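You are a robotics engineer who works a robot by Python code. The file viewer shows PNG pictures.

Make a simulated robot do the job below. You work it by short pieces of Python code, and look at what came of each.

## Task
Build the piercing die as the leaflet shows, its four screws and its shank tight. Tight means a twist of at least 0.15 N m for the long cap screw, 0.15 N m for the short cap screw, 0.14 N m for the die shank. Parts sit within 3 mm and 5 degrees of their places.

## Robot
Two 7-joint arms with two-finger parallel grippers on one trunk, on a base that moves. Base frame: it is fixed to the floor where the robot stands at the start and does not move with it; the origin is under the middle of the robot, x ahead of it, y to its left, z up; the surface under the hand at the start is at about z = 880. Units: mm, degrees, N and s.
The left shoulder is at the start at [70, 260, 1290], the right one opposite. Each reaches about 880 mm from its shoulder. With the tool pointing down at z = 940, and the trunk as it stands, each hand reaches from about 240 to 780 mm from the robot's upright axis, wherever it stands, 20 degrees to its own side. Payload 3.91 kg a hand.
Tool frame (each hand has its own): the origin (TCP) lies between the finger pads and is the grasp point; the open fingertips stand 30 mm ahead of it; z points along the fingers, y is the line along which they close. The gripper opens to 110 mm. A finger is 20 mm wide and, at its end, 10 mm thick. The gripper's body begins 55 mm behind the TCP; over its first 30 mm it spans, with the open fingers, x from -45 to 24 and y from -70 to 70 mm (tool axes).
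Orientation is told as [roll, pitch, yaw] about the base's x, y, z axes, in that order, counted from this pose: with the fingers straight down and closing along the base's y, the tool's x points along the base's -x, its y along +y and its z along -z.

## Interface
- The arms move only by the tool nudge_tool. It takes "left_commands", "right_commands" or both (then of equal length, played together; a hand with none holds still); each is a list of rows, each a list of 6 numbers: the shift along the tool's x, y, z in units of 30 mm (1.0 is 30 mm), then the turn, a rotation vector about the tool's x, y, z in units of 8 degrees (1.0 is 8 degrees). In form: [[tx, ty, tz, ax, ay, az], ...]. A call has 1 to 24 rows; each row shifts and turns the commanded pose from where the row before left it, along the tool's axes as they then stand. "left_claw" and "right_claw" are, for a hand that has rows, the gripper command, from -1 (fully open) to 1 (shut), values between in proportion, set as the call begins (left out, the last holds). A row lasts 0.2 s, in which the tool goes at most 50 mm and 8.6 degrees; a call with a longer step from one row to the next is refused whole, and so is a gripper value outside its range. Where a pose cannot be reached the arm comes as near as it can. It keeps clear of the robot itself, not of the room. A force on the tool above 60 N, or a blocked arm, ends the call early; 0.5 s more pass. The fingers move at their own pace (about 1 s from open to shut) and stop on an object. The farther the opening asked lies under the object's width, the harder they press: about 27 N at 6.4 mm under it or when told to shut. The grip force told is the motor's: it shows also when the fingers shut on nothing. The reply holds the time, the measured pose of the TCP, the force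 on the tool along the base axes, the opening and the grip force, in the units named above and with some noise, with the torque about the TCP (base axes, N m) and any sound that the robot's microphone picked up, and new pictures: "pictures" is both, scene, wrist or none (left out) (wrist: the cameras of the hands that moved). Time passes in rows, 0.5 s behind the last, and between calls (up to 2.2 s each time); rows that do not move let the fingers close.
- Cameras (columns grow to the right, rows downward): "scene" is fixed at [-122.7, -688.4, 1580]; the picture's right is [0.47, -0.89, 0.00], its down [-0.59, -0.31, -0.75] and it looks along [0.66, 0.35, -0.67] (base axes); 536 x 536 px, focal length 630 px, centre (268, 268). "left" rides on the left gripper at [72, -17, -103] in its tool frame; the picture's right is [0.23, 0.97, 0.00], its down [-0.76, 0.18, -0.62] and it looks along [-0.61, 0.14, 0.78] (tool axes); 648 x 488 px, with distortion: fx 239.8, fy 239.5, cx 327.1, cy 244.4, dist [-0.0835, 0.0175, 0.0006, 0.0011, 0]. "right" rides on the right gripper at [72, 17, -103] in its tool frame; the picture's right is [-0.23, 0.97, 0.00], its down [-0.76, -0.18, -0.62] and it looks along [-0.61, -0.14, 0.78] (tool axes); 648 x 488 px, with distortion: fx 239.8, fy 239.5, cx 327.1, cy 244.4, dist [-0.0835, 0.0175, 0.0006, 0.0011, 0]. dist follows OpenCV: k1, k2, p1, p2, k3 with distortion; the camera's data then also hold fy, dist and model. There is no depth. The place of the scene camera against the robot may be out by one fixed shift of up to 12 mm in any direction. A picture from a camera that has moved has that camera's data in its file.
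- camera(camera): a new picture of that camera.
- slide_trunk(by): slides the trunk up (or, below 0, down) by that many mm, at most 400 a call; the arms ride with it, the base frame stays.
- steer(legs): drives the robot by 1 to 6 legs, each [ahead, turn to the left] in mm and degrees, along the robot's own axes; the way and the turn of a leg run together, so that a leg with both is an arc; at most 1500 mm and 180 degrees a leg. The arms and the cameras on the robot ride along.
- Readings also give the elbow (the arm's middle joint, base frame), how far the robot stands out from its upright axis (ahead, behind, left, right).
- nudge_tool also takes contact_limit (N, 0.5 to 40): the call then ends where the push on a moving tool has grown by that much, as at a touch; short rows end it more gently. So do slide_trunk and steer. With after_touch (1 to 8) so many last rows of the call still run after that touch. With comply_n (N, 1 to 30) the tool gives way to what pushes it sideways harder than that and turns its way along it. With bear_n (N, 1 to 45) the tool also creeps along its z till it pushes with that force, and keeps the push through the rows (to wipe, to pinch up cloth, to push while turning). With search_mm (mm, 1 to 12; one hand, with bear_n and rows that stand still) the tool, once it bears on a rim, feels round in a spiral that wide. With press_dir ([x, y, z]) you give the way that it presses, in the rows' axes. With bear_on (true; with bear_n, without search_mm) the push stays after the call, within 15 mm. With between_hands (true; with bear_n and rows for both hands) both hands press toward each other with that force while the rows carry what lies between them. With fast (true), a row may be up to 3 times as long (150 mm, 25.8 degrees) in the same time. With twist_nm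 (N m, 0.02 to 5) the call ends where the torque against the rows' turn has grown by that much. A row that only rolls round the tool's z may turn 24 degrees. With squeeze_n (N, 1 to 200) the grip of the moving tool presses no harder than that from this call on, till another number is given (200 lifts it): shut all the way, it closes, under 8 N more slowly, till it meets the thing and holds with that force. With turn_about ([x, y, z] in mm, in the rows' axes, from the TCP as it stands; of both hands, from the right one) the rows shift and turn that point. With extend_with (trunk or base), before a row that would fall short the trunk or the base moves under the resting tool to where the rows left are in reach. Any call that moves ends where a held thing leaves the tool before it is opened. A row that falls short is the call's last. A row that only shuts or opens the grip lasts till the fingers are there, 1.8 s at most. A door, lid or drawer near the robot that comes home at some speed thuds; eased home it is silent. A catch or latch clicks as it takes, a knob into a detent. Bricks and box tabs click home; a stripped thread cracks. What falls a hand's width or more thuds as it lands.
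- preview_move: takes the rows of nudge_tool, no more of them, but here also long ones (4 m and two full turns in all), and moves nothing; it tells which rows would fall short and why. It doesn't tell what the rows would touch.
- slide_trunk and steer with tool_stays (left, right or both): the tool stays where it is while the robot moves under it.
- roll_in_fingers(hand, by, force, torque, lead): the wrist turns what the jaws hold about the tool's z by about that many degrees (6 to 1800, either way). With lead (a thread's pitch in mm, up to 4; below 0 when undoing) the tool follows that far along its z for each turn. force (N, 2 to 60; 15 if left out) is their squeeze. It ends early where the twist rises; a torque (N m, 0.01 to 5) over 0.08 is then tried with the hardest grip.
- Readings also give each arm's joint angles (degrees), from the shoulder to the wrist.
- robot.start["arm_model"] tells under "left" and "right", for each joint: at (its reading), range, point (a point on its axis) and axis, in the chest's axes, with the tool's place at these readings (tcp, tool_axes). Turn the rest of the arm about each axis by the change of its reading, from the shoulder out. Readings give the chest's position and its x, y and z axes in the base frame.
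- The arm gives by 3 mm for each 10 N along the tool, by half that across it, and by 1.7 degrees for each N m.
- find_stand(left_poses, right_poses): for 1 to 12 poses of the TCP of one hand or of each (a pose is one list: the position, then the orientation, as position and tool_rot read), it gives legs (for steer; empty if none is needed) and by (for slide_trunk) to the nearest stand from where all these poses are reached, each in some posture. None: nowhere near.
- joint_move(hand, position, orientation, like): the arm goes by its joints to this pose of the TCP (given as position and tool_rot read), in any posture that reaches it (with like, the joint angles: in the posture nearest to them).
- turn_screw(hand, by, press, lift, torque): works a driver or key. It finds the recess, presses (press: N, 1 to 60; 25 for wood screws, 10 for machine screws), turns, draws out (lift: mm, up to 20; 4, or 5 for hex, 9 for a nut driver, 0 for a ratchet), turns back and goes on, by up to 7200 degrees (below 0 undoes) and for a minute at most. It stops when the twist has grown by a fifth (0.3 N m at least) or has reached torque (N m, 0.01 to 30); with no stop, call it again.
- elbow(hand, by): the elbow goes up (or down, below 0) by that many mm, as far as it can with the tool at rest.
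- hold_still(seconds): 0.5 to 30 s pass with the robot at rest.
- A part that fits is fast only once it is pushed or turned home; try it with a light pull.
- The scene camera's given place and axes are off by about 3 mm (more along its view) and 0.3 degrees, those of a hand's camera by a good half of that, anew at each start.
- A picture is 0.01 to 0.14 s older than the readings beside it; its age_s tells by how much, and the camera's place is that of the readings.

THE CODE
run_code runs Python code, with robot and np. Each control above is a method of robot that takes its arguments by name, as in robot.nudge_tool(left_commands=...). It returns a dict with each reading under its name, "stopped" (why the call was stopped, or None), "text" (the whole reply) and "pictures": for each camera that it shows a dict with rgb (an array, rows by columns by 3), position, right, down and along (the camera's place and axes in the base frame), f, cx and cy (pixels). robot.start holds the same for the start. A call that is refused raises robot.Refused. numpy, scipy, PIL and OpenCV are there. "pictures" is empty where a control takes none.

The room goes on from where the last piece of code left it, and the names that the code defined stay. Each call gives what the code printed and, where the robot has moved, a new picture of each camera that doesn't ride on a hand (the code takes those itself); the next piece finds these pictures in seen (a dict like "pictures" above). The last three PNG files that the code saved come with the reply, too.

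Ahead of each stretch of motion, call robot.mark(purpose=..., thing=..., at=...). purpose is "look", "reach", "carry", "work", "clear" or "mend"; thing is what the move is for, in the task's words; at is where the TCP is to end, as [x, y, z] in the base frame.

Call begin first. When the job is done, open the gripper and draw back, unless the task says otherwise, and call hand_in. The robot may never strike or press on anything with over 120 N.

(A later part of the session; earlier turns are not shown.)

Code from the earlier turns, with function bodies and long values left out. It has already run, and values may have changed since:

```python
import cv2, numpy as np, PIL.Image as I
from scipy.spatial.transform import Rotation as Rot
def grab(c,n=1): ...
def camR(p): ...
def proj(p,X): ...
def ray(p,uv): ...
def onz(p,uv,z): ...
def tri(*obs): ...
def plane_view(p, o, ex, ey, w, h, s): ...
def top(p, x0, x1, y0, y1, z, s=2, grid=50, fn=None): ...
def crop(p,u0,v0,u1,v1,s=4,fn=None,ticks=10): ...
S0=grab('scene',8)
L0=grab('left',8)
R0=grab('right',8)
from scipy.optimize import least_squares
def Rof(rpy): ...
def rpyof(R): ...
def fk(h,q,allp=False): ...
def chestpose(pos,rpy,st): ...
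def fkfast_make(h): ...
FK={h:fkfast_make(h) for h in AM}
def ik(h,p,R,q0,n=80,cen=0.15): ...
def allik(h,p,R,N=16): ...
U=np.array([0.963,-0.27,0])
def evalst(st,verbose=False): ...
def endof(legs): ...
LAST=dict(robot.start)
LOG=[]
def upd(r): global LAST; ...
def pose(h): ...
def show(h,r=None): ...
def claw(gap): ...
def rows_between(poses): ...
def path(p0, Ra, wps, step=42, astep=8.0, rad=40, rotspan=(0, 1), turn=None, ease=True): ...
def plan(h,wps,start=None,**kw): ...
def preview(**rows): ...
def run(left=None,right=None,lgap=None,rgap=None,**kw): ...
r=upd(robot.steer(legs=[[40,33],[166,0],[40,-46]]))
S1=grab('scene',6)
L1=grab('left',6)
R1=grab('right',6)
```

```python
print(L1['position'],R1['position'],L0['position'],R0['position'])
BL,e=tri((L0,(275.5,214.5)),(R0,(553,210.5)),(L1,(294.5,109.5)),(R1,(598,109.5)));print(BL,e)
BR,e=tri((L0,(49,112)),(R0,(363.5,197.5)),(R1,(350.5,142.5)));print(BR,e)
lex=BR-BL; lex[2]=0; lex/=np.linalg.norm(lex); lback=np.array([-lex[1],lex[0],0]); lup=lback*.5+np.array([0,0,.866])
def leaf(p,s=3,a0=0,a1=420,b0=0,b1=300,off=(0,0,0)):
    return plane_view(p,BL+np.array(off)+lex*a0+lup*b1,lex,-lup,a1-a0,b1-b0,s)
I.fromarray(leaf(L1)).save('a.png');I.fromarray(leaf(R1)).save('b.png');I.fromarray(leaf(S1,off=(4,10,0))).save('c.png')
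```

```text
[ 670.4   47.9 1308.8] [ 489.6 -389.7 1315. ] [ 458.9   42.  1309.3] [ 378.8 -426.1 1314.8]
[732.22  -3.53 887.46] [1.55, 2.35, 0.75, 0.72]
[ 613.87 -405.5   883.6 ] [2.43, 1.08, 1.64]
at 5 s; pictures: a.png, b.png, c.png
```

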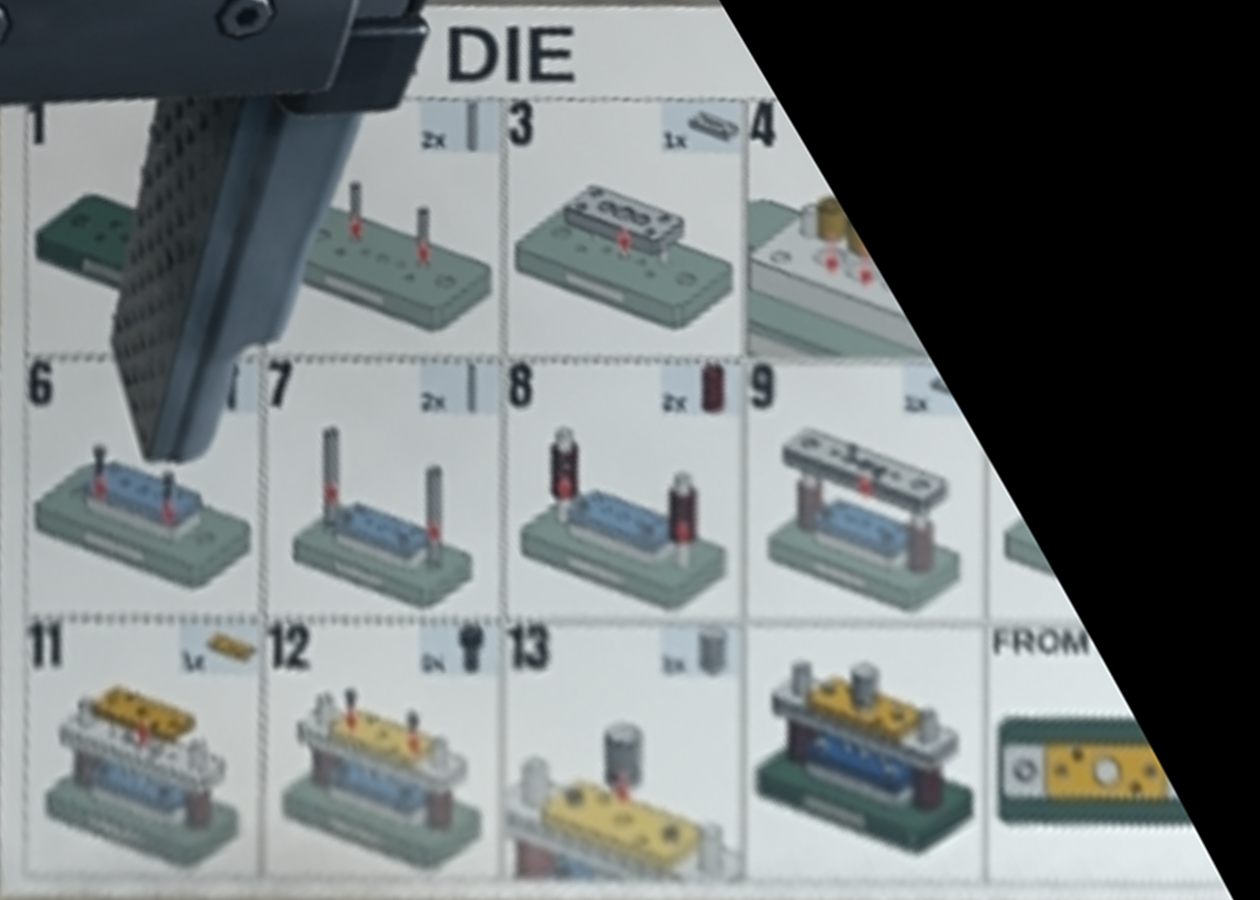

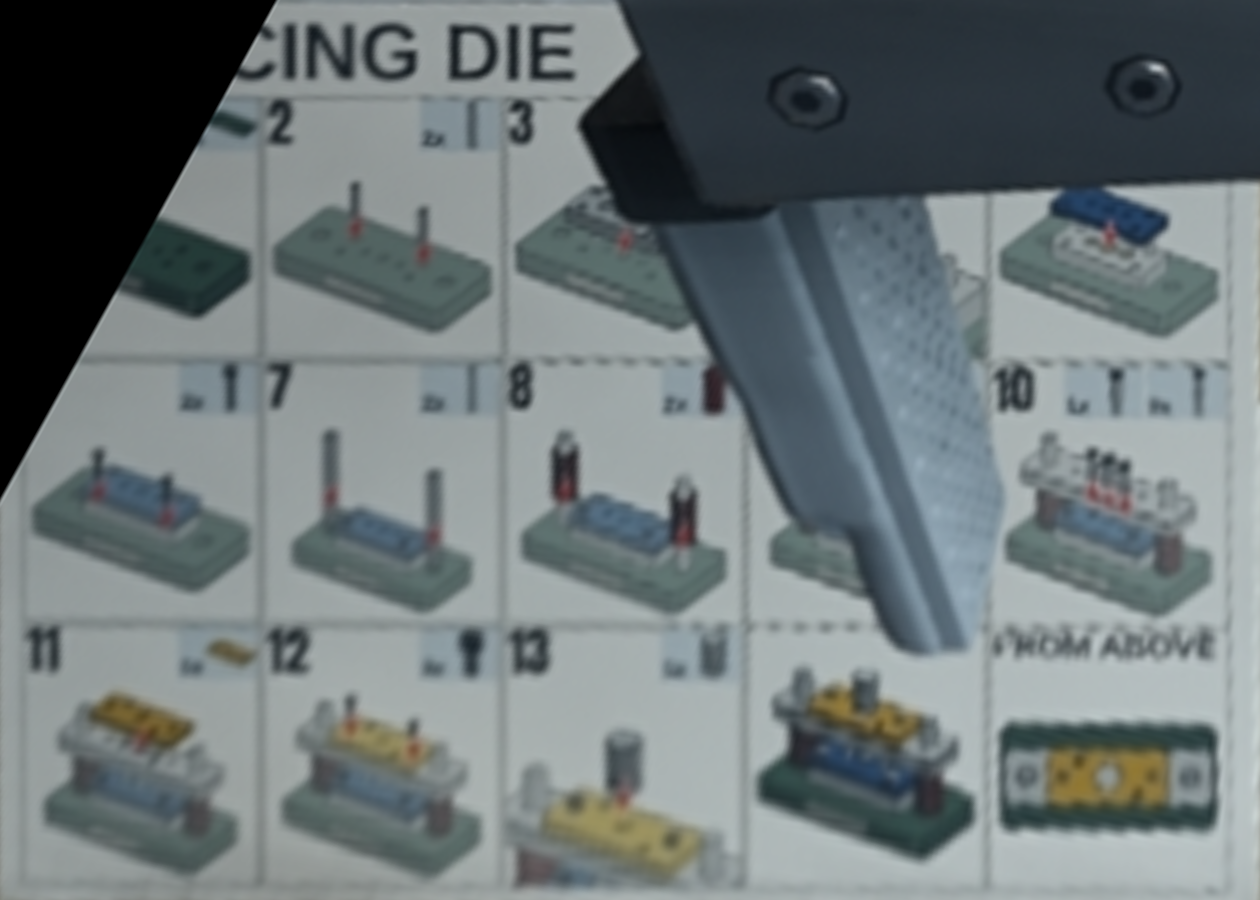

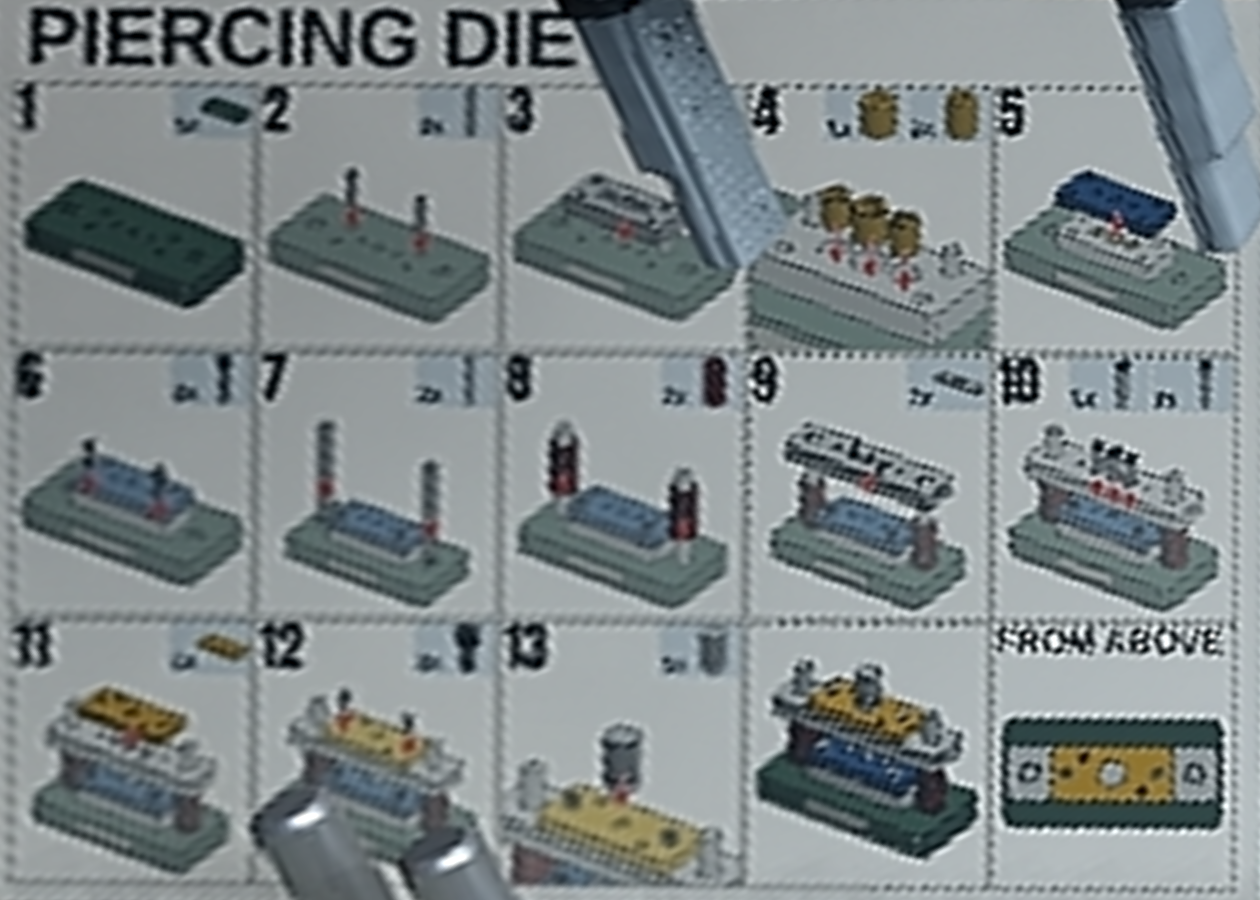

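```python
print('dowelA',tri((R0,(400,133)),(R1,(363,41)),(S0,(248,269.5))))
print('dowelB',tri((R0,(430.5,145.5)),(R1,(405,47)),(S0,(231,249.5)),(L0,(60,55.5))))
print('pilA',tri((R0,(487,179)),(R1,(481,51)),(L0,(44,95))))
print('pilB',tri((R0,(515.5,191)),(R1,(528,60.5)),(L0,(95,130))))
print('base c',tri((L0,(310.3,112.3)),(R0,(635,102.5))),tri((L0,(310.3,112.3)),(S0,(72.8,204.6))))
print('base pr',tri((L0,(258.3,82)),(R0,(584,97.5))),tri((L0,(258.3,82)),(S0,(100.5,225.5))))
print('yellow c',tri((L0,(238.5,170.3)),(R0,(531,184.5)),(L1,(238.3,49.3)),(R1,(557,76.5))),tri((L1,(238.3,49.3)),(S0,(165.3,193.4))))
crop(R1,250,0,560,100,4,'a.png')
crop(R0,290,60,540,210,5,'b.png')
crop(S1,170,155,330,380,5,'c.png')
```

```text
dowelA (array([ 486.05, -339.73,  948.36]), [2.63, 2.67, 4.51])
dowelB (array([ 515.81, -293.68,  945.8 ]), [3.59, 2.55, 5.59, 2.9])
pilA (array([ 543.88, -250.27, 1028.08]), [1.49, 0.95, 1.94])
pilB (array([ 570.91, -206.97, 1028.04]), [1.91, 0.82, 2.03])
base c (array([524.59,  31.71, 912.9 ]), [1.5, 1.5]) (array([520.63,  34.36, 922.75]), [4.57, 4.57])
base pr (array([500.89, -48.26, 910.98]), [1.88, 1.88]) (array([498.32, -44.08, 919.97]), [4.15, 4.15])
yellow c (array([650.52, -77.43, 892.93]), [1.12, 0.92, 1.36, 1.27]) (array([649.03, -71.44, 901.18]), [4.6, 4.6])
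at 5 s; pictures: a.png, b.png, c.png
```

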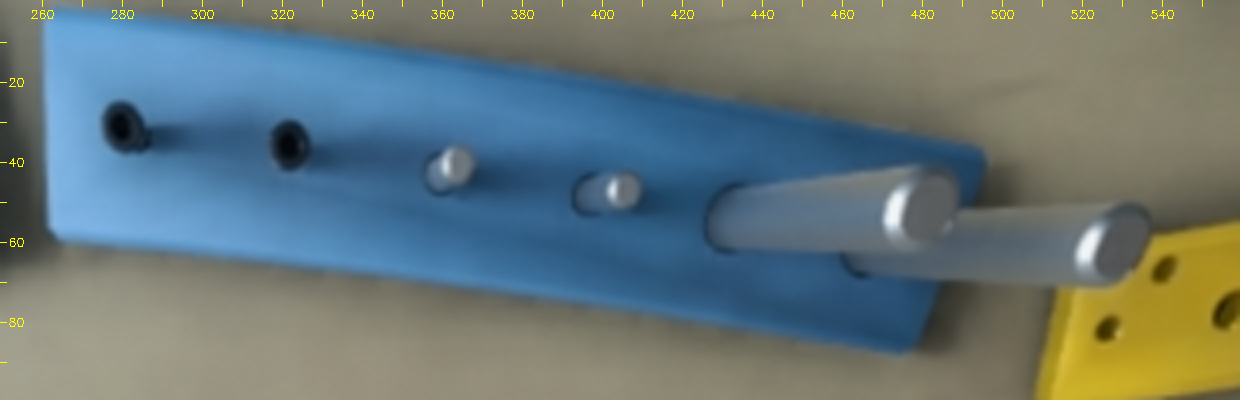

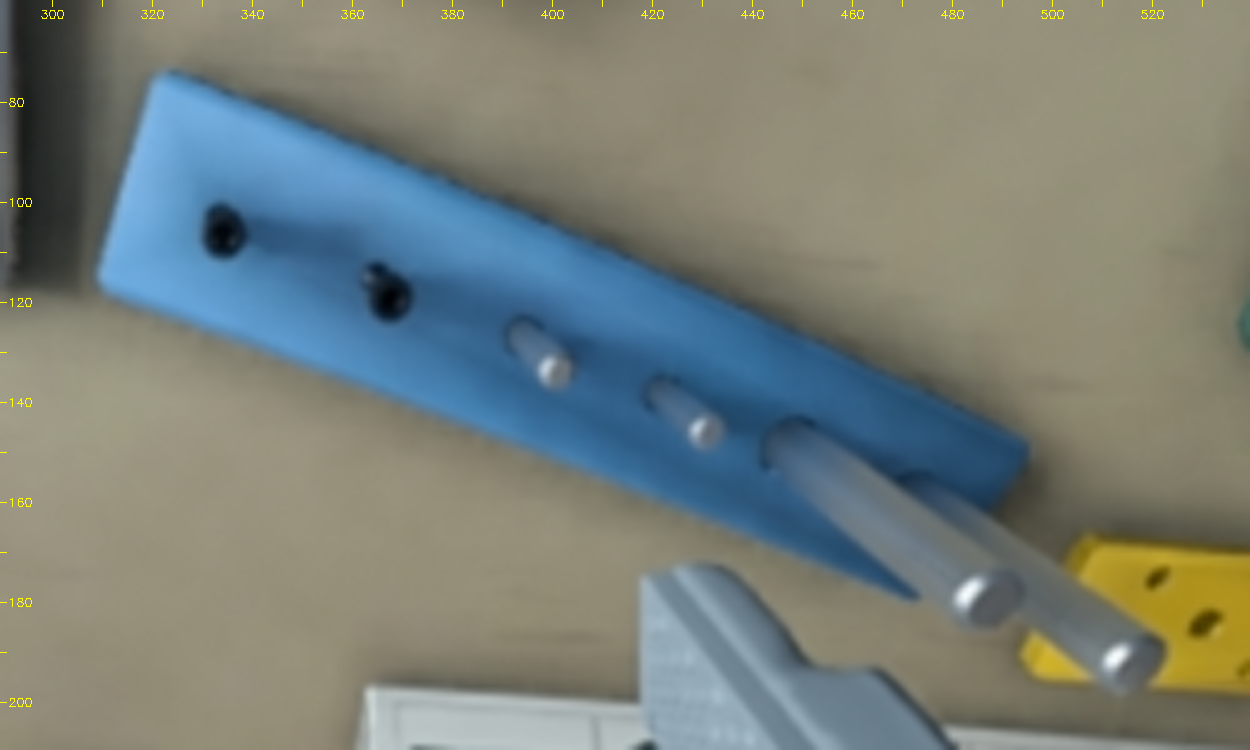

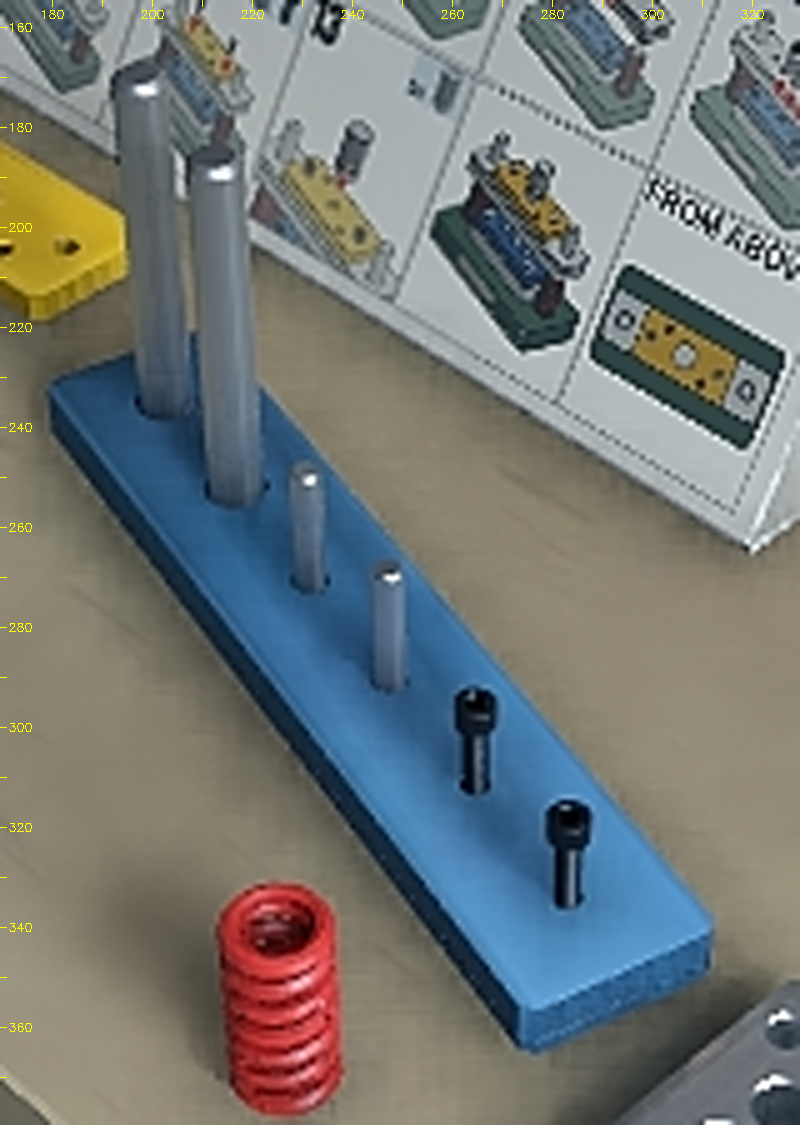

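```python
def blob(p,uv,r=5,dark=True):
    g=p['rgb'].astype(float).mean(2); u,v=uv
    for it in range(4):
        s=4; n=int(r*s)
        a,b=np.meshgrid(np.arange(-n,n+1)/s,np.arange(-n,n+1)/s)
        w=cv2.remap(g.astype(np.float32),(u+a).astype(np.float32),(v+b).astype(np.float32),cv2.INTER_CUBIC)
        rr=np.hypot(a,b); bg=np.median(w[(rr>r*.85)&(rr<r)]); mn=w[rr<r*.6].min()
        m=np.clip((bg-w)/(bg-mn)-.3,0,.3)*(rr<r)
        u+=(m*a).sum()/m.sum(); v+=(m*b).sum()/m.sum()
    return np.array([u,v])
# scene camera shift from points triangulated by hand cameras
pts=[(np.array([524.6,31.7,912.9]),(72.8,204.6)),(np.array([500.9,-48.3,911.5]),(100.5,225.5)),(np.array([650.5,-77.4,892.9]),(165.3,193.4)),(np.array([543.9,-250.3,1028]),(213,187)),(np.array([570.9,-207,1028]),(198,170))]
X,e=tri((R0,(309,243)),(R1,(304.8,211)));print('strip',X,e)
pts+= [(BR,(320,264)),(BL,(160,165))]
def f(s):
    q=dict(S0);q['position']=S0['position']+s
    return np.r_[np.concatenate([proj(q,X)-uv for X,uv in pts]),s*.05]
s=least_squares(f,np.zeros(3));print(s.x,s.fun)
SSH=s.x
def fixS(p):
    q=dict(p);q['position']=np.array([-122.7,-688.4,1580])+SSH;return q
def drawbox(im,p,P,R,b,u0,v0,s,col=(255,0,0)):
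    import itertools
    C=np.array(list(itertools.product(b[0:2],b[2:4],b[4:6])),float); uv=(proj(p,C@R.T+P)-[u0-.5,v0-.5])*s
    for i in range(8):
        for j in range(i):
            if bin(i^j).count('1')==1: cv2.line(im,tuple(uv[i].round().astype(int).tolist()),tuple(uv[j].round().astype(int).tolist()),col,1)
im=crop(S0,220,0,400,200,6)
Pp,Rr=np.array([452.5,-442,1212]),Rof([0,0,0])
for b,c in [([-45,24,-70,70,-85,-55],(255,0,0)),([-10,10,55,65,-55,30],(0,255,0)),([-10,10,-65,-55,-55,30],(0,255,0)),([71,73,16,18,-104,-102],(255,255,0))]:
    drawbox(im,fixS(S0),Pp,Rr,b,220,0,6,c)
I.fromarray(im).save('a.png')
```

```text
strip [ 696.66 -542.29  887.46] [0.15, 0.15]
[ 11.09  -0.83 -13.47] [ 0.15 -0.27  0.09 -0.12  1.39  0.3  -0.9  -0.1  -0.65  0.7   0.55 -0.33 -0.39 -0.21  0.55 -0.04 -0.67]
at 5 s; pictures: a.png
```

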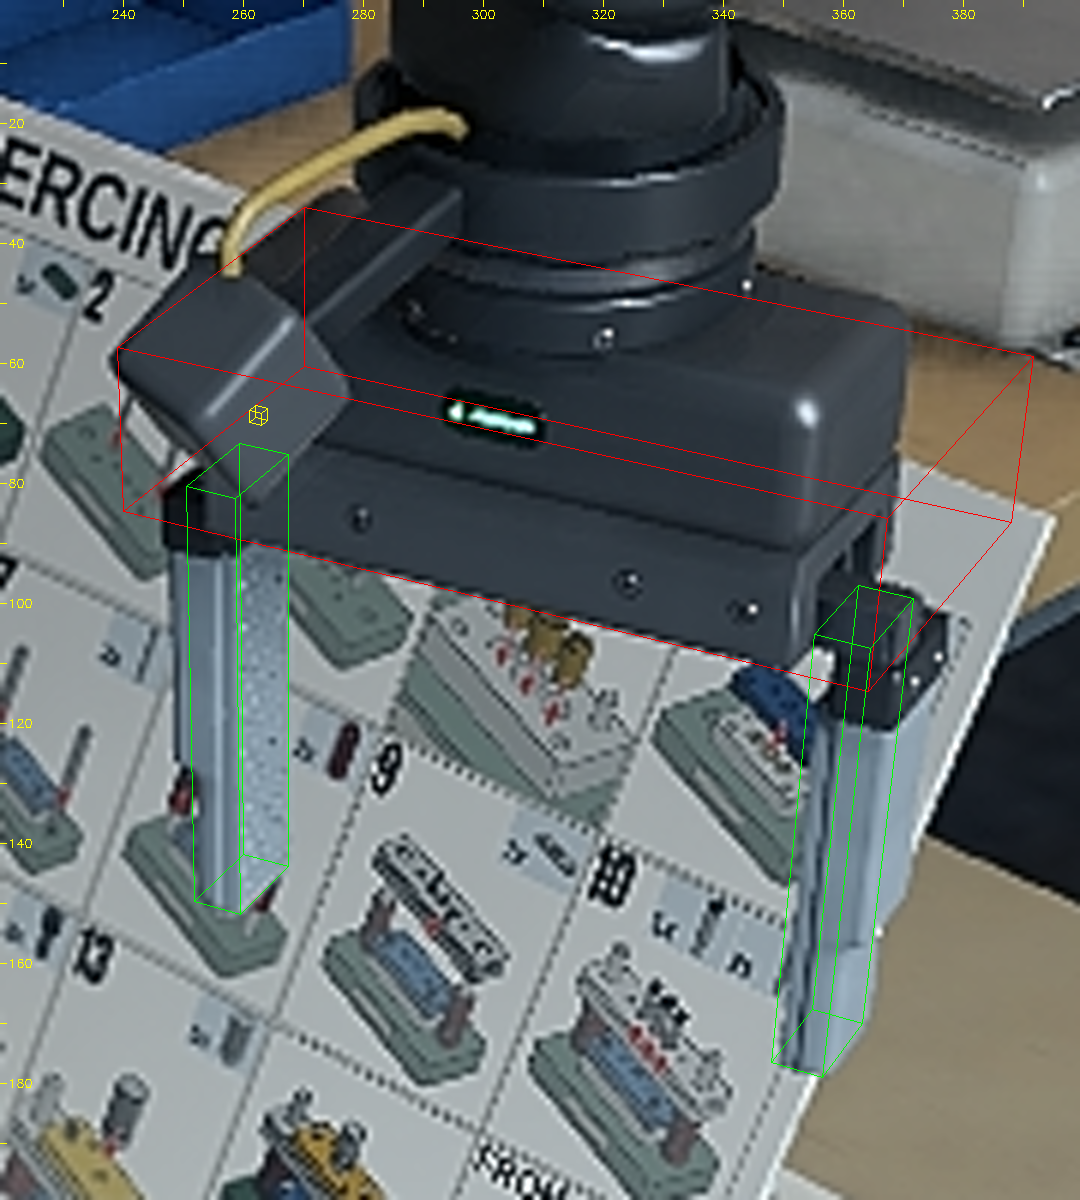

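```python
def cyl(x,y,z0,z1,r,n=12):
    a=np.arange(n)*2*np.pi/n; zs=np.linspace(z0,z1,max(2,int((z1-z0)/6)+1))
    return np.array([[x+r*np.cos(t),y+r*np.sin(t),z] for t in a for z in zs]+[[x,y,z1]])
def boxp(x,y,z0,z1,l,w,ang):
    c,s=np.cos(np.radians(ang)),np.sin(np.radians(ang))
    return np.array([[x+a*c-b*s,y+a*s+b*c,z] for a in np.linspace(-l/2,l/2,int(l/6)+2) for b in np.linspace(-w/2,w/2,int(w/6)+2) for z in (z1,(z0+z1)/2)])
OB={}
OB['leaflet']=np.array([BL+lex*a+lup*b for a in np.linspace(0,420,60) for b in np.linspace(0,303,45)])
OB['key']=np.vstack([boxp(664,52,1050,1068,95,18,42),cyl(664,52,880,1050,4),cyl(664,52,880,935,11),cyl(664,52,880,892,32)])
OB['pilA']=cyl(544,-250,895,1028,9);OB['pilB']=cyl(571,-207,895,1028,9)
OB['dowA']=cyl(486,-340,895,942,4.5);OB['dowB']=cyl(515,-295,895,942,4.5)
OB['scrA']=cyl(432,-427,895,932,6);OB['scrB']=cyl(459,-383,895,932,6)
OB['spring1']=cyl(352,-377,880,945,17);OB['spring2']=cyl(858,20,880,945,17)
OB['shank']=cyl(825,128,895,945,13)
OB['pun1']=cyl(595,208,895,945,7);OB['pun2']=cyl(642,192,895,945,9);OB['pun3']=cyl(688,175,895,945,7)
def sdbox(Q,b):
    lo=np.array(b[0::2]);hi=np.array(b[1::2]); d=np.maximum(lo-Q,Q-hi)
    return np.linalg.norm(np.maximum(d,0),axis=1)+np.minimum(d.max(1),0)
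def handdist(h,P,R,pts,gap,held=None):
    Q=(pts-P)@R; g=gap/2; sy=17 if h=='right' else -17
    ds={'body':sdbox(Q,[-45,26,-70,70,-125,-55]),'cam':np.linalg.norm(Q-[80,sy*1.1,-113],axis=1)-25,
        'wrist':np.maximum(np.hypot(Q[:,0],Q[:,1])-45,np.maximum(Q[:,2]+125,-300-Q[:,2]))}
    Qa=Q.copy();Qa[:,1]=np.abs(Qa[:,1])
    ds['root']=sdbox(Qa,[-14,14,g-2,g+20,-55,-43]);ds['fing']=sdbox(Qa,[-11,11,g,g+15,-45,3]);ds['tip']=sdbox(Qa,[-10,10,g,g+10,0,30])
    if held is not None: ds['held']=sdbox(Q,held)
    k=min(ds,key=lambda k:ds[k].min()); return ds[k].min(),k
def clearance(h,poses,gap,skip=(),held=None,top=4):
    dp=[]
    for (a,Ra),(b,Rb) in zip(poses[:-1],poses[1:]):
        rv=Rot.from_matrix(Ra.T@Rb).as_rotvec()
        for t in (0,.25,.5,.75): dp.append((a+(b-a)*t,Ra@Rot.from_rotvec(rv*t).as_matrix()))
    dp.append(poses[-1]); out=[]
    for n,pts in OB.items():
        if n in skip: continue
        d=[handdist(h,P,R,pts,gap,held) for P,R in dp]; i=int(np.argmin([x[0] for x in d]))
        out.append((round(float(d[i][0]),1),n,d[i][1],i//4))
    print('clearance',sorted(out)[:top])
def stand():
    ax=np.array(LAST['chest axes']); c=LAST['chest position']
    return (c[0],c[1],np.degrees(np.arctan2(ax[1][0],ax[0][0])) if False else LAST['robot x, y, heading'][2],c[2])
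st=stand();print(st)
p,R=chestpose([486,-340,1110],[0,0,213],st); q1,e=ik('right',p,R,[100,30,-105,100,-65,10,-60]);print(q1,e)
q0=np.array(LAST['right_joint angles']);Rz=Rot.from_euler('z',st[2],degrees=True).as_matrix();poses=[]
for t in np.linspace(0,1,11):
    pp,RR,pts,ax=FK['right'](q0+(q1-q0)*t);poses.append((Rz@pp+[st[0],st[1],st[3]],Rz@RR));print(poses[-1][0],rpyof(Rz@RR),Rz@pts[3]+[st[0],st[1],st[3]])
clearance('right',poses,110)
```

```text
(213.9, 108.8, -12.8, 1290.1)
[ 123.1    62.49 -112.33  137.98  -84.     15.41  -62.44] 1.1718571004216928e-13
[ 557.91 -421.81 1213.  ] [ -0.02   0.02 -12.81] [ 314.27 -436.18 1534.92]
[ 494.89 -475.51 1220.24] [ 0.59 -3.39 -2.95] [ 234.13 -458.29 1525.09]
[ 441.33 -499.08 1200.46] [ 2.61 -6.93  9.6 ] [ 169.09 -477.55 1491.09]
[ 409.55 -496.02 1163.67] [  4.27 -12.    25.64] [ 127.11 -494.78 1440.92]
[ 402.36 -472.27 1123.5 ] [  2.97 -18.28  45.96] [ 112.24 -510.25 1385.11]
[ 414.07 -435.41 1091.27] [ -3.12 -23.13  71.32] [ 123.95 -523.58 1334.81]
[ 434.9  -394.03 1072.45] [-12.49 -22.78 100.68] [ 157.31 -533.73 1299.86]
[ 455.85 -357.01 1066.9 ] [-19.49 -15.87 130.4 ] [ 203.99 -539.27 1287.12]
[ 471.9  -332.42 1071.88] [-19.37  -5.79 158.59] [ 253.8  -538.58 1299.44]
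[ 481.9  -326.06 1085.75] [ -11.59    1.31 -173.68] [ 296.4  -530.19 1335.43]
[ 486. -340. 1110.] [  -0.    0. -147.] [ 322.91 -513.04 1389.84]
clearance [(49.1, 'pilA', 'tip', 8), (81.9, 'spring1', 'tip', 6), (87.7, 'scrB', 'tip', 7), (88.7, 'pilB', 'tip', 8)]
at 5 s; pictures: none, as the robot has not moved
```

```python
for z in (1090,1060,1000,955):
    p,R=chestpose([486,-340,z],[0,0,213],st); q,e=ik('right',p,R,q1);print(z,q.round(),round(e,1))
p,R=chestpose([486,-340,1085],[0,0,213],st); q1,e=ik('right',p,R,q1)
robot.mark(purpose='reach',thing='dowel pin',at=[486,-340,1085])
r=upd(robot.joint_move(hand='right',position=[486,-340,1085],orientation=[0,0,-147],like=q1.tolist()))
print(r['text'])
R2=grab('right',6); print(R2['position'], pose('right')[1].T@(R2['position']-pose('right')[0]))
crop(R2,0,0,648,330,2,'a.png',20)
```

```text
1090 [ 119.   63. -111.  138.  -83.   12.  -62.] 0.0
1060 [ 112.   63. -111.  137.  -82.    6.  -63.] 0.0
1000 [  99.   63. -108.  134.  -80.   -4.  -66.] 0.0
955 [  88.   63. -105.  130.  -78.  -11.  -69.] 0.0
time_s: 10.5
left_position: [745.4, 46.1, 1206.8]
left_tool_rot: [-0.1, 0.0, -12.9]
left_wrist_force: [-0.6, 0.3, -0.5]
left_wrist_torque: [-0.02, -0.04, 0.02]
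left_finger_gap: 110.0
left_finger_force: 0.1
left_joint angles: [119.1, 5.6, -102.1, 84.4, -84.0, 29.7, 167.3]
left_elbow: [668.7, 279.2, 1469.0]
right_position: [486.7, -339.5, 1083.8]
right_tool_rot: [-0.2, 0.2, -147.1]
right_wrist_force: [0.2, -0.4, 0.5]
right_wrist_torque: [0.02, 0.04, 0.02]
right_finger_gap: 109.9
right_finger_force: 0.1
right_joint angles: [115.5, 63.3, -108.5, 137.9, -84.4, 10.9, -62.5]
right_elbow: [327.9, -518.3, 1366.9]
trunk travel left (down, up): [-800.0, 140.0]
robot x, y, heading: [212.2, 112.3, -12.8]
stands out: [580.0, 284.0, 333.0, 655.0]
chest position: [214.1, 108.2, 1290.6]
chest axes: [[0.9748, -0.2232, -0.0003], [0.2232, 0.9748, 0.0001], [0.0002, -0.0002, 1.0]]
[ 554.7 -316.  1187.2] [  70.22   16.84 -103.21]
at 11 s; pictures: scene, a.png
```

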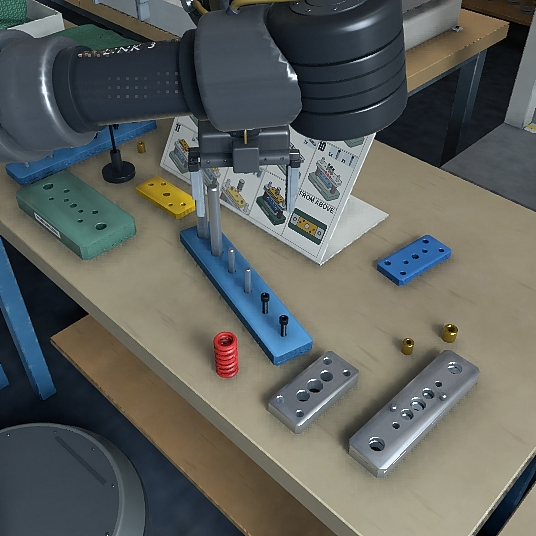

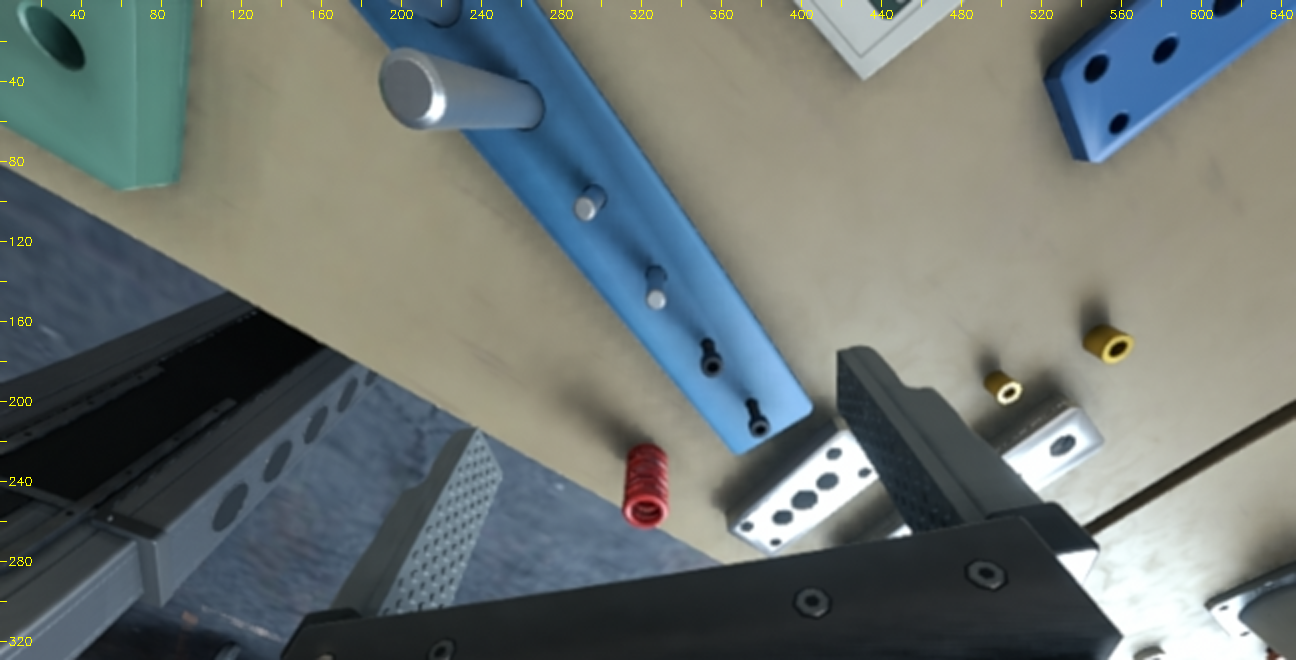

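```python
L2=grab('left',4);print(L2['position'],L1['position'],camR(L2)@camR(L1).T*57.3)
# nominal mounts
def nominal(h):
    s=1 if h=='right' else -1
    c=np.array([72.,17*s,-103]); 
    return c
for p,rp in ((R0,[0.1,.1,.1]),(R1,[0,0,-13]),(R2,[-.2,.2,-147.1])):
    print((camR(p)@Rof(rp)*1000).round(1).ravel())
for p,rp in ((L0,[-0.1,0,.1]),(L1,[-.1,0,-12.9]),(L2,[-.1,0,-12.9])):
    print((camR(p)@Rof(rp)*1000).round(1).ravel())
def mount0(h):
    s=1 if h=='right' else -1
    a=np.array([-.6070,-.1412*s,.7821]);a/=np.linalg.norm(a); r=np.array([-.1412*s,.6070,0]);r/=np.linalg.norm(r); d=np.cross(a,r)
    return np.array([72.,17*s,-103]),np.array([r,d,a])
def toolcam(p,h,m=None):
    c,Rm=m or mount0(h); q=dict(p); q['position']=c; q['right'],q['down'],q['along']=Rm; return q
def mark_pts(im,uv,u0,v0,s,col=(255,0,0)):
    for a in (np.array(uv).reshape(-1,2)-[u0-.5,v0-.5])*s: cv2.drawMarker(im,(int(round(a[0])),int(round(a[1]))),col,cv2.MARKER_CROSS,7,1)
tips=np.array([[x,y,z] for x in(-10,10) for y in(-65,-55,55,65) for z in (30,0)],float)
ims=[]
for p,h in((R0,'right'),(L1,'left')):
    row=[]
    for u0 in (190,395):
        im=crop(p,u0,160,u0+75,260,8); mark_pts(im,proj(toolcam(p,h),tips),u0,160,8); row.append(im)
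    I.fromarray(np.hstack(row)).save(h+'.png')
print(mount0('right'))
```

```text
[ 670.8   47.6 1309.2] [ 670.4   47.9 1308.8] [[57.3  -0.02 -0.04]
 [ 0.02 57.3  -0.02]
 [ 0.04  0.02 57.3 ]]
[-229.   973.4    1.2 -760.5 -178.1 -624.4 -607.6 -143.9  781.1]
[-224.6  974.5    1.1 -762.2 -175.  -623.3 -607.2 -140.8  782. ]
[-229.6  973.3    0.4 -761.8 -179.4 -622.5 -605.8 -143.2  782.6]
[ 225.1  974.3   -1.1 -761.6  175.3 -623.8 -607.6  141.3  781.6]
[ 225.5  974.2   -0.2 -762.7  176.4 -622.2 -606.1  140.5  782.9]
[ 226.2  974.1   -0.5 -762.4  176.7 -622.5 -606.3  141.2  782.6]
(array([  72.,   17., -103.]), array([[-0.23,  0.97,  0.  ],
       [-0.76, -0.18, -0.62],
       [-0.61, -0.14,  0.78]]))
at 11 s; pictures: right.png, left.png
```

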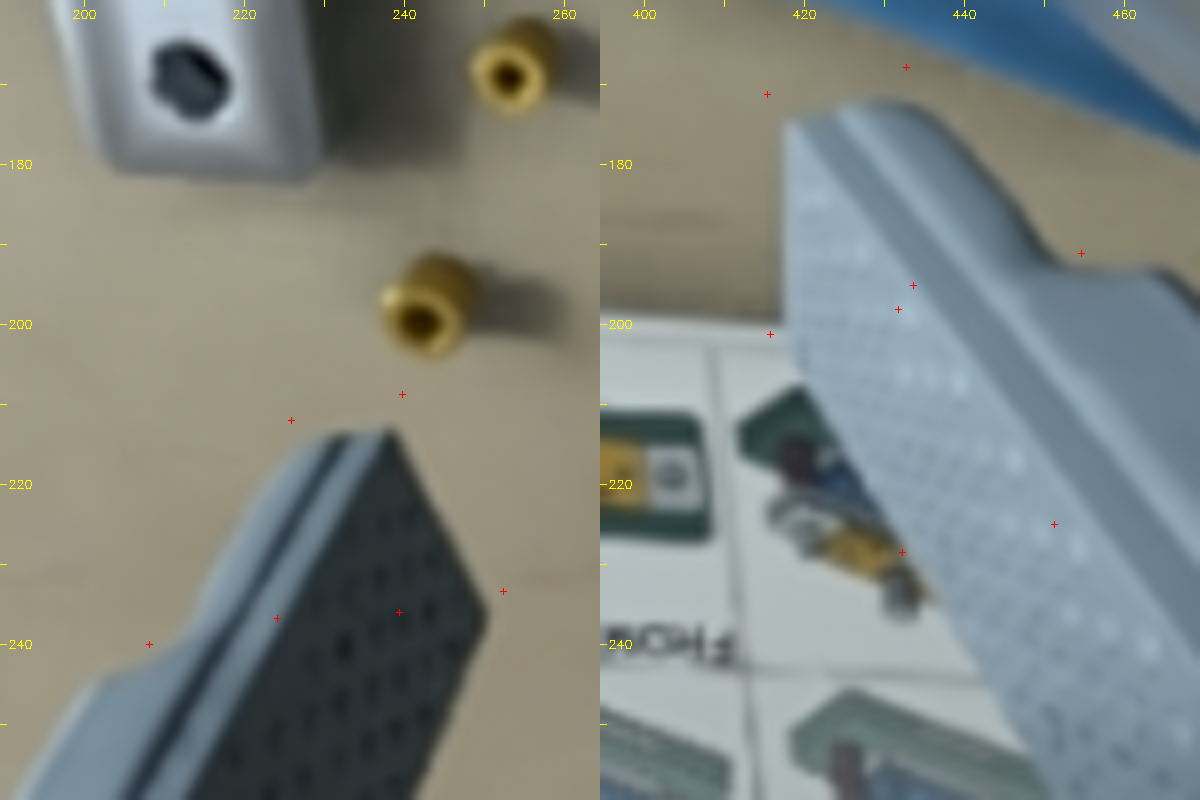

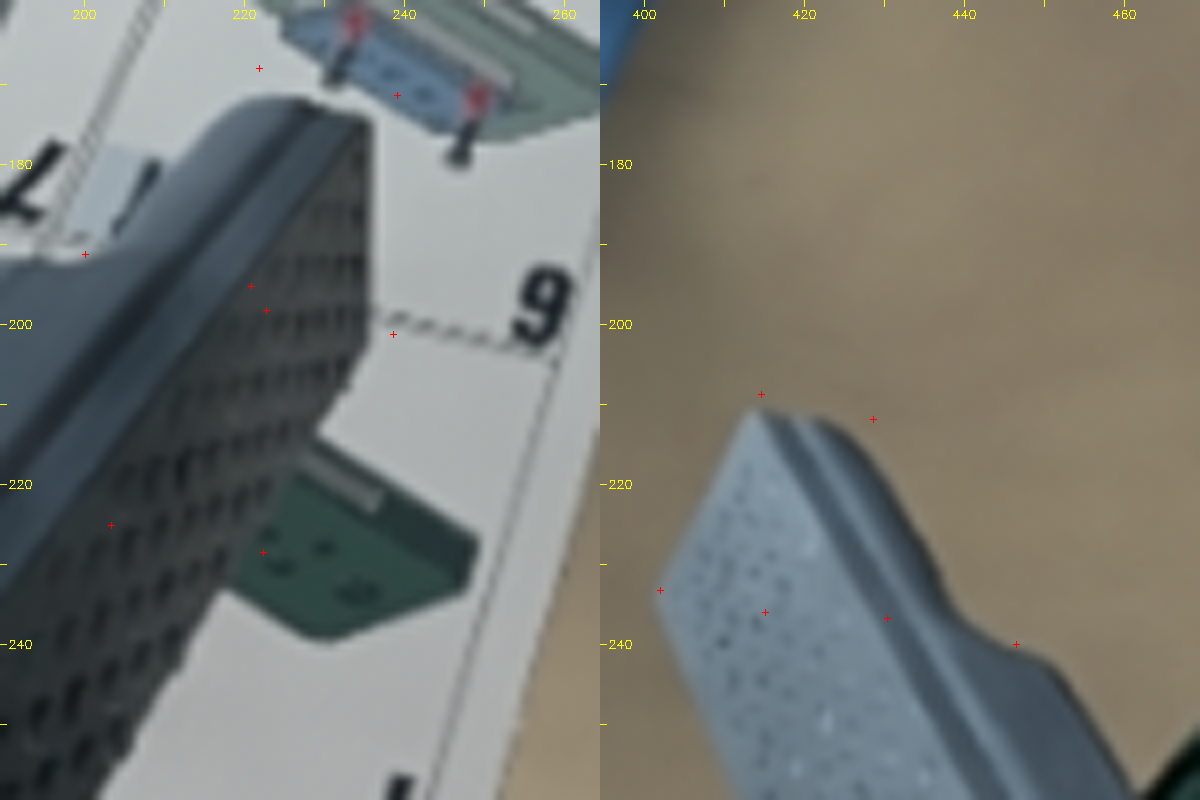

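```python
from scipy.ndimage import map_coordinates, gaussian_filter1d
def samp(img,uv): 
    uv=np.asarray(uv); return np.stack([map_coordinates(img[...,k].astype(float),[uv[...,1].ravel(),uv[...,0].ravel()],order=3,mode='nearest').reshape(uv.shape[:-1]) for k in range(3)],-1)
def edge_pts(p,uv,nrm,w=3.0,ming=4):
    t=np.arange(-w,w+.01,.1); pr=samp(p['rgb'],uv[:,None,:]+t[None,:,None]*nrm[:,None,:])
    g=np.linalg.norm(gaussian_filter1d(pr,5,axis=1,order=1,mode='nearest'),axis=2)*10
    i=g.argmax(1); ok=(i>3)&(i<len(t)-4)&(g.max(1)>ming)
    return uv+t[i][:,None]*nrm,ok,g.max(1)
def mountof(h,x):
    c,Rm=mount0(h); return c+x[:3],Rot.from_rotvec(np.radians(x[3:6])).as_matrix()@Rm
def pad_edges(x,g=55):
    zt,w=x[6],x[7]; E=[]
    for s in(-1,1):
        E.append(([-w,s*g,zt-3],[-w,s*g,-12])); E.append(([w-2,s*g,zt],[-w+2,s*g,zt])); E.append(([w,s*g,zt-3],[w,s*g,-36]))
    return np.array(E,float)
def calib_pads(h,pics):
    x=np.r_[np.zeros(6),28,10]
    for it,wd in enumerate((5,3,2,2)):
        data=[]
        for p in pics:
            q=toolcam(p,h,mountof(h,x))
            for k,(a,b) in enumerate(pad_edges(x)):
                t=np.linspace(0,1,25)[:,None]; X=a+(b-a)*t; uv=proj(q,X); d=proj(q,X+(b-a)*.01)-uv; d/=np.linalg.norm(d,axis=1)[:,None]; n=d[:,::-1]*[1,-1]
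                e,ok,g=edge_pts(p,uv,n,wd); data.append((p,k,t[ok],e[ok],n[ok]))
        def res(x,split=False):
            out=[]
            for p,k,t,e,n in data:
                a,b=pad_edges(x)[k]; out.append(((proj(toolcam(p,h,mountof(h,x)),a+(b-a)*t)-e)*n).sum(1) if len(t) else np.zeros(0))
            if split: return out
            return np.r_[np.concatenate(out),x[:3]/1.7*2,x[3:6]/.2*2,(x[6]-30)/2*2,(x[7]-10)/.5*2]
        x=least_squares(res,x,loss='soft_l1',f_scale=.5).x if it else least_squares(res,x).x
    print(h,x); print([(k,len(r),round(float(np.median(r)),2),round(float(r.std()),2)) for (p,k,*_),r in zip(data,res(x,True)) if len(r)])
    return x
XM={'right':calib_pads('right',[R0,R1,R2]),'left':calib_pads('left',[L0,L1])}
for p,h in ((R2,'right'),(L0,'left')):
    row=[]
    for u0 in (160,390):
        im=crop(p,u0,160,u0+110,320,6); 
        for a,b in pad_edges(XM[h]): mark_pts(im,proj(toolcam(p,h,mountof(h,XM[h])),a+(b-a)*np.linspace(0,1,6)[:,None]),u0,160,6)
        row.append(im)
    I.fromarray(np.hstack(row)).save(h+'.png')
```

```text
right [-0.03 -0.31  0.65 -0.01 -0.05 -0.15 26.9   9.75]
[(0, 25, 0.2, 0.09), (1, 25, 0.11, 0.08), (2, 25, -0.1, 0.06), (3, 25, 0.3, 0.27), (4, 25, 0.11, 0.09), (5, 25, -0.4, 0.08), (0, 25, 0.2, 0.09), (1, 25, 0.11, 0.08), (2, 25, 0.2, 0.13), (3, 25, 0.0, 0.65), (4, 23, 0.81, 0.68), (5, 25, -0.3, 0.08), (0, 25, -0.2, 0.2), (1, 25, -0.19, 0.4), (2, 25, -0.5, 0.08), (3, 25, -0.2, 0.23), (4, 25, -0.19, 0.11), (5, 25, 0.4, 0.25)]
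left [-0.09  0.75  0.55  0.01 -0.13 -0.15 28.75  9.86]
[(0, 25, -0.0, 0.2), (1, 25, 0.1, 0.15), (2, 25, -0.19, 0.07), (3, 25, 0.0, 0.07), (4, 25, 0.1, 0.09), (5, 25, -0.09, 0.09), (0, 25, 0.0, 0.51), (1, 25, 0.1, 0.14), (2, 25, 0.11, 0.38), (3, 25, -0.1, 0.12), (4, 25, 0.0, 0.13), (5, 25, 0.01, 0.09)]
at 11 s; pictures: right.png, left.png
```

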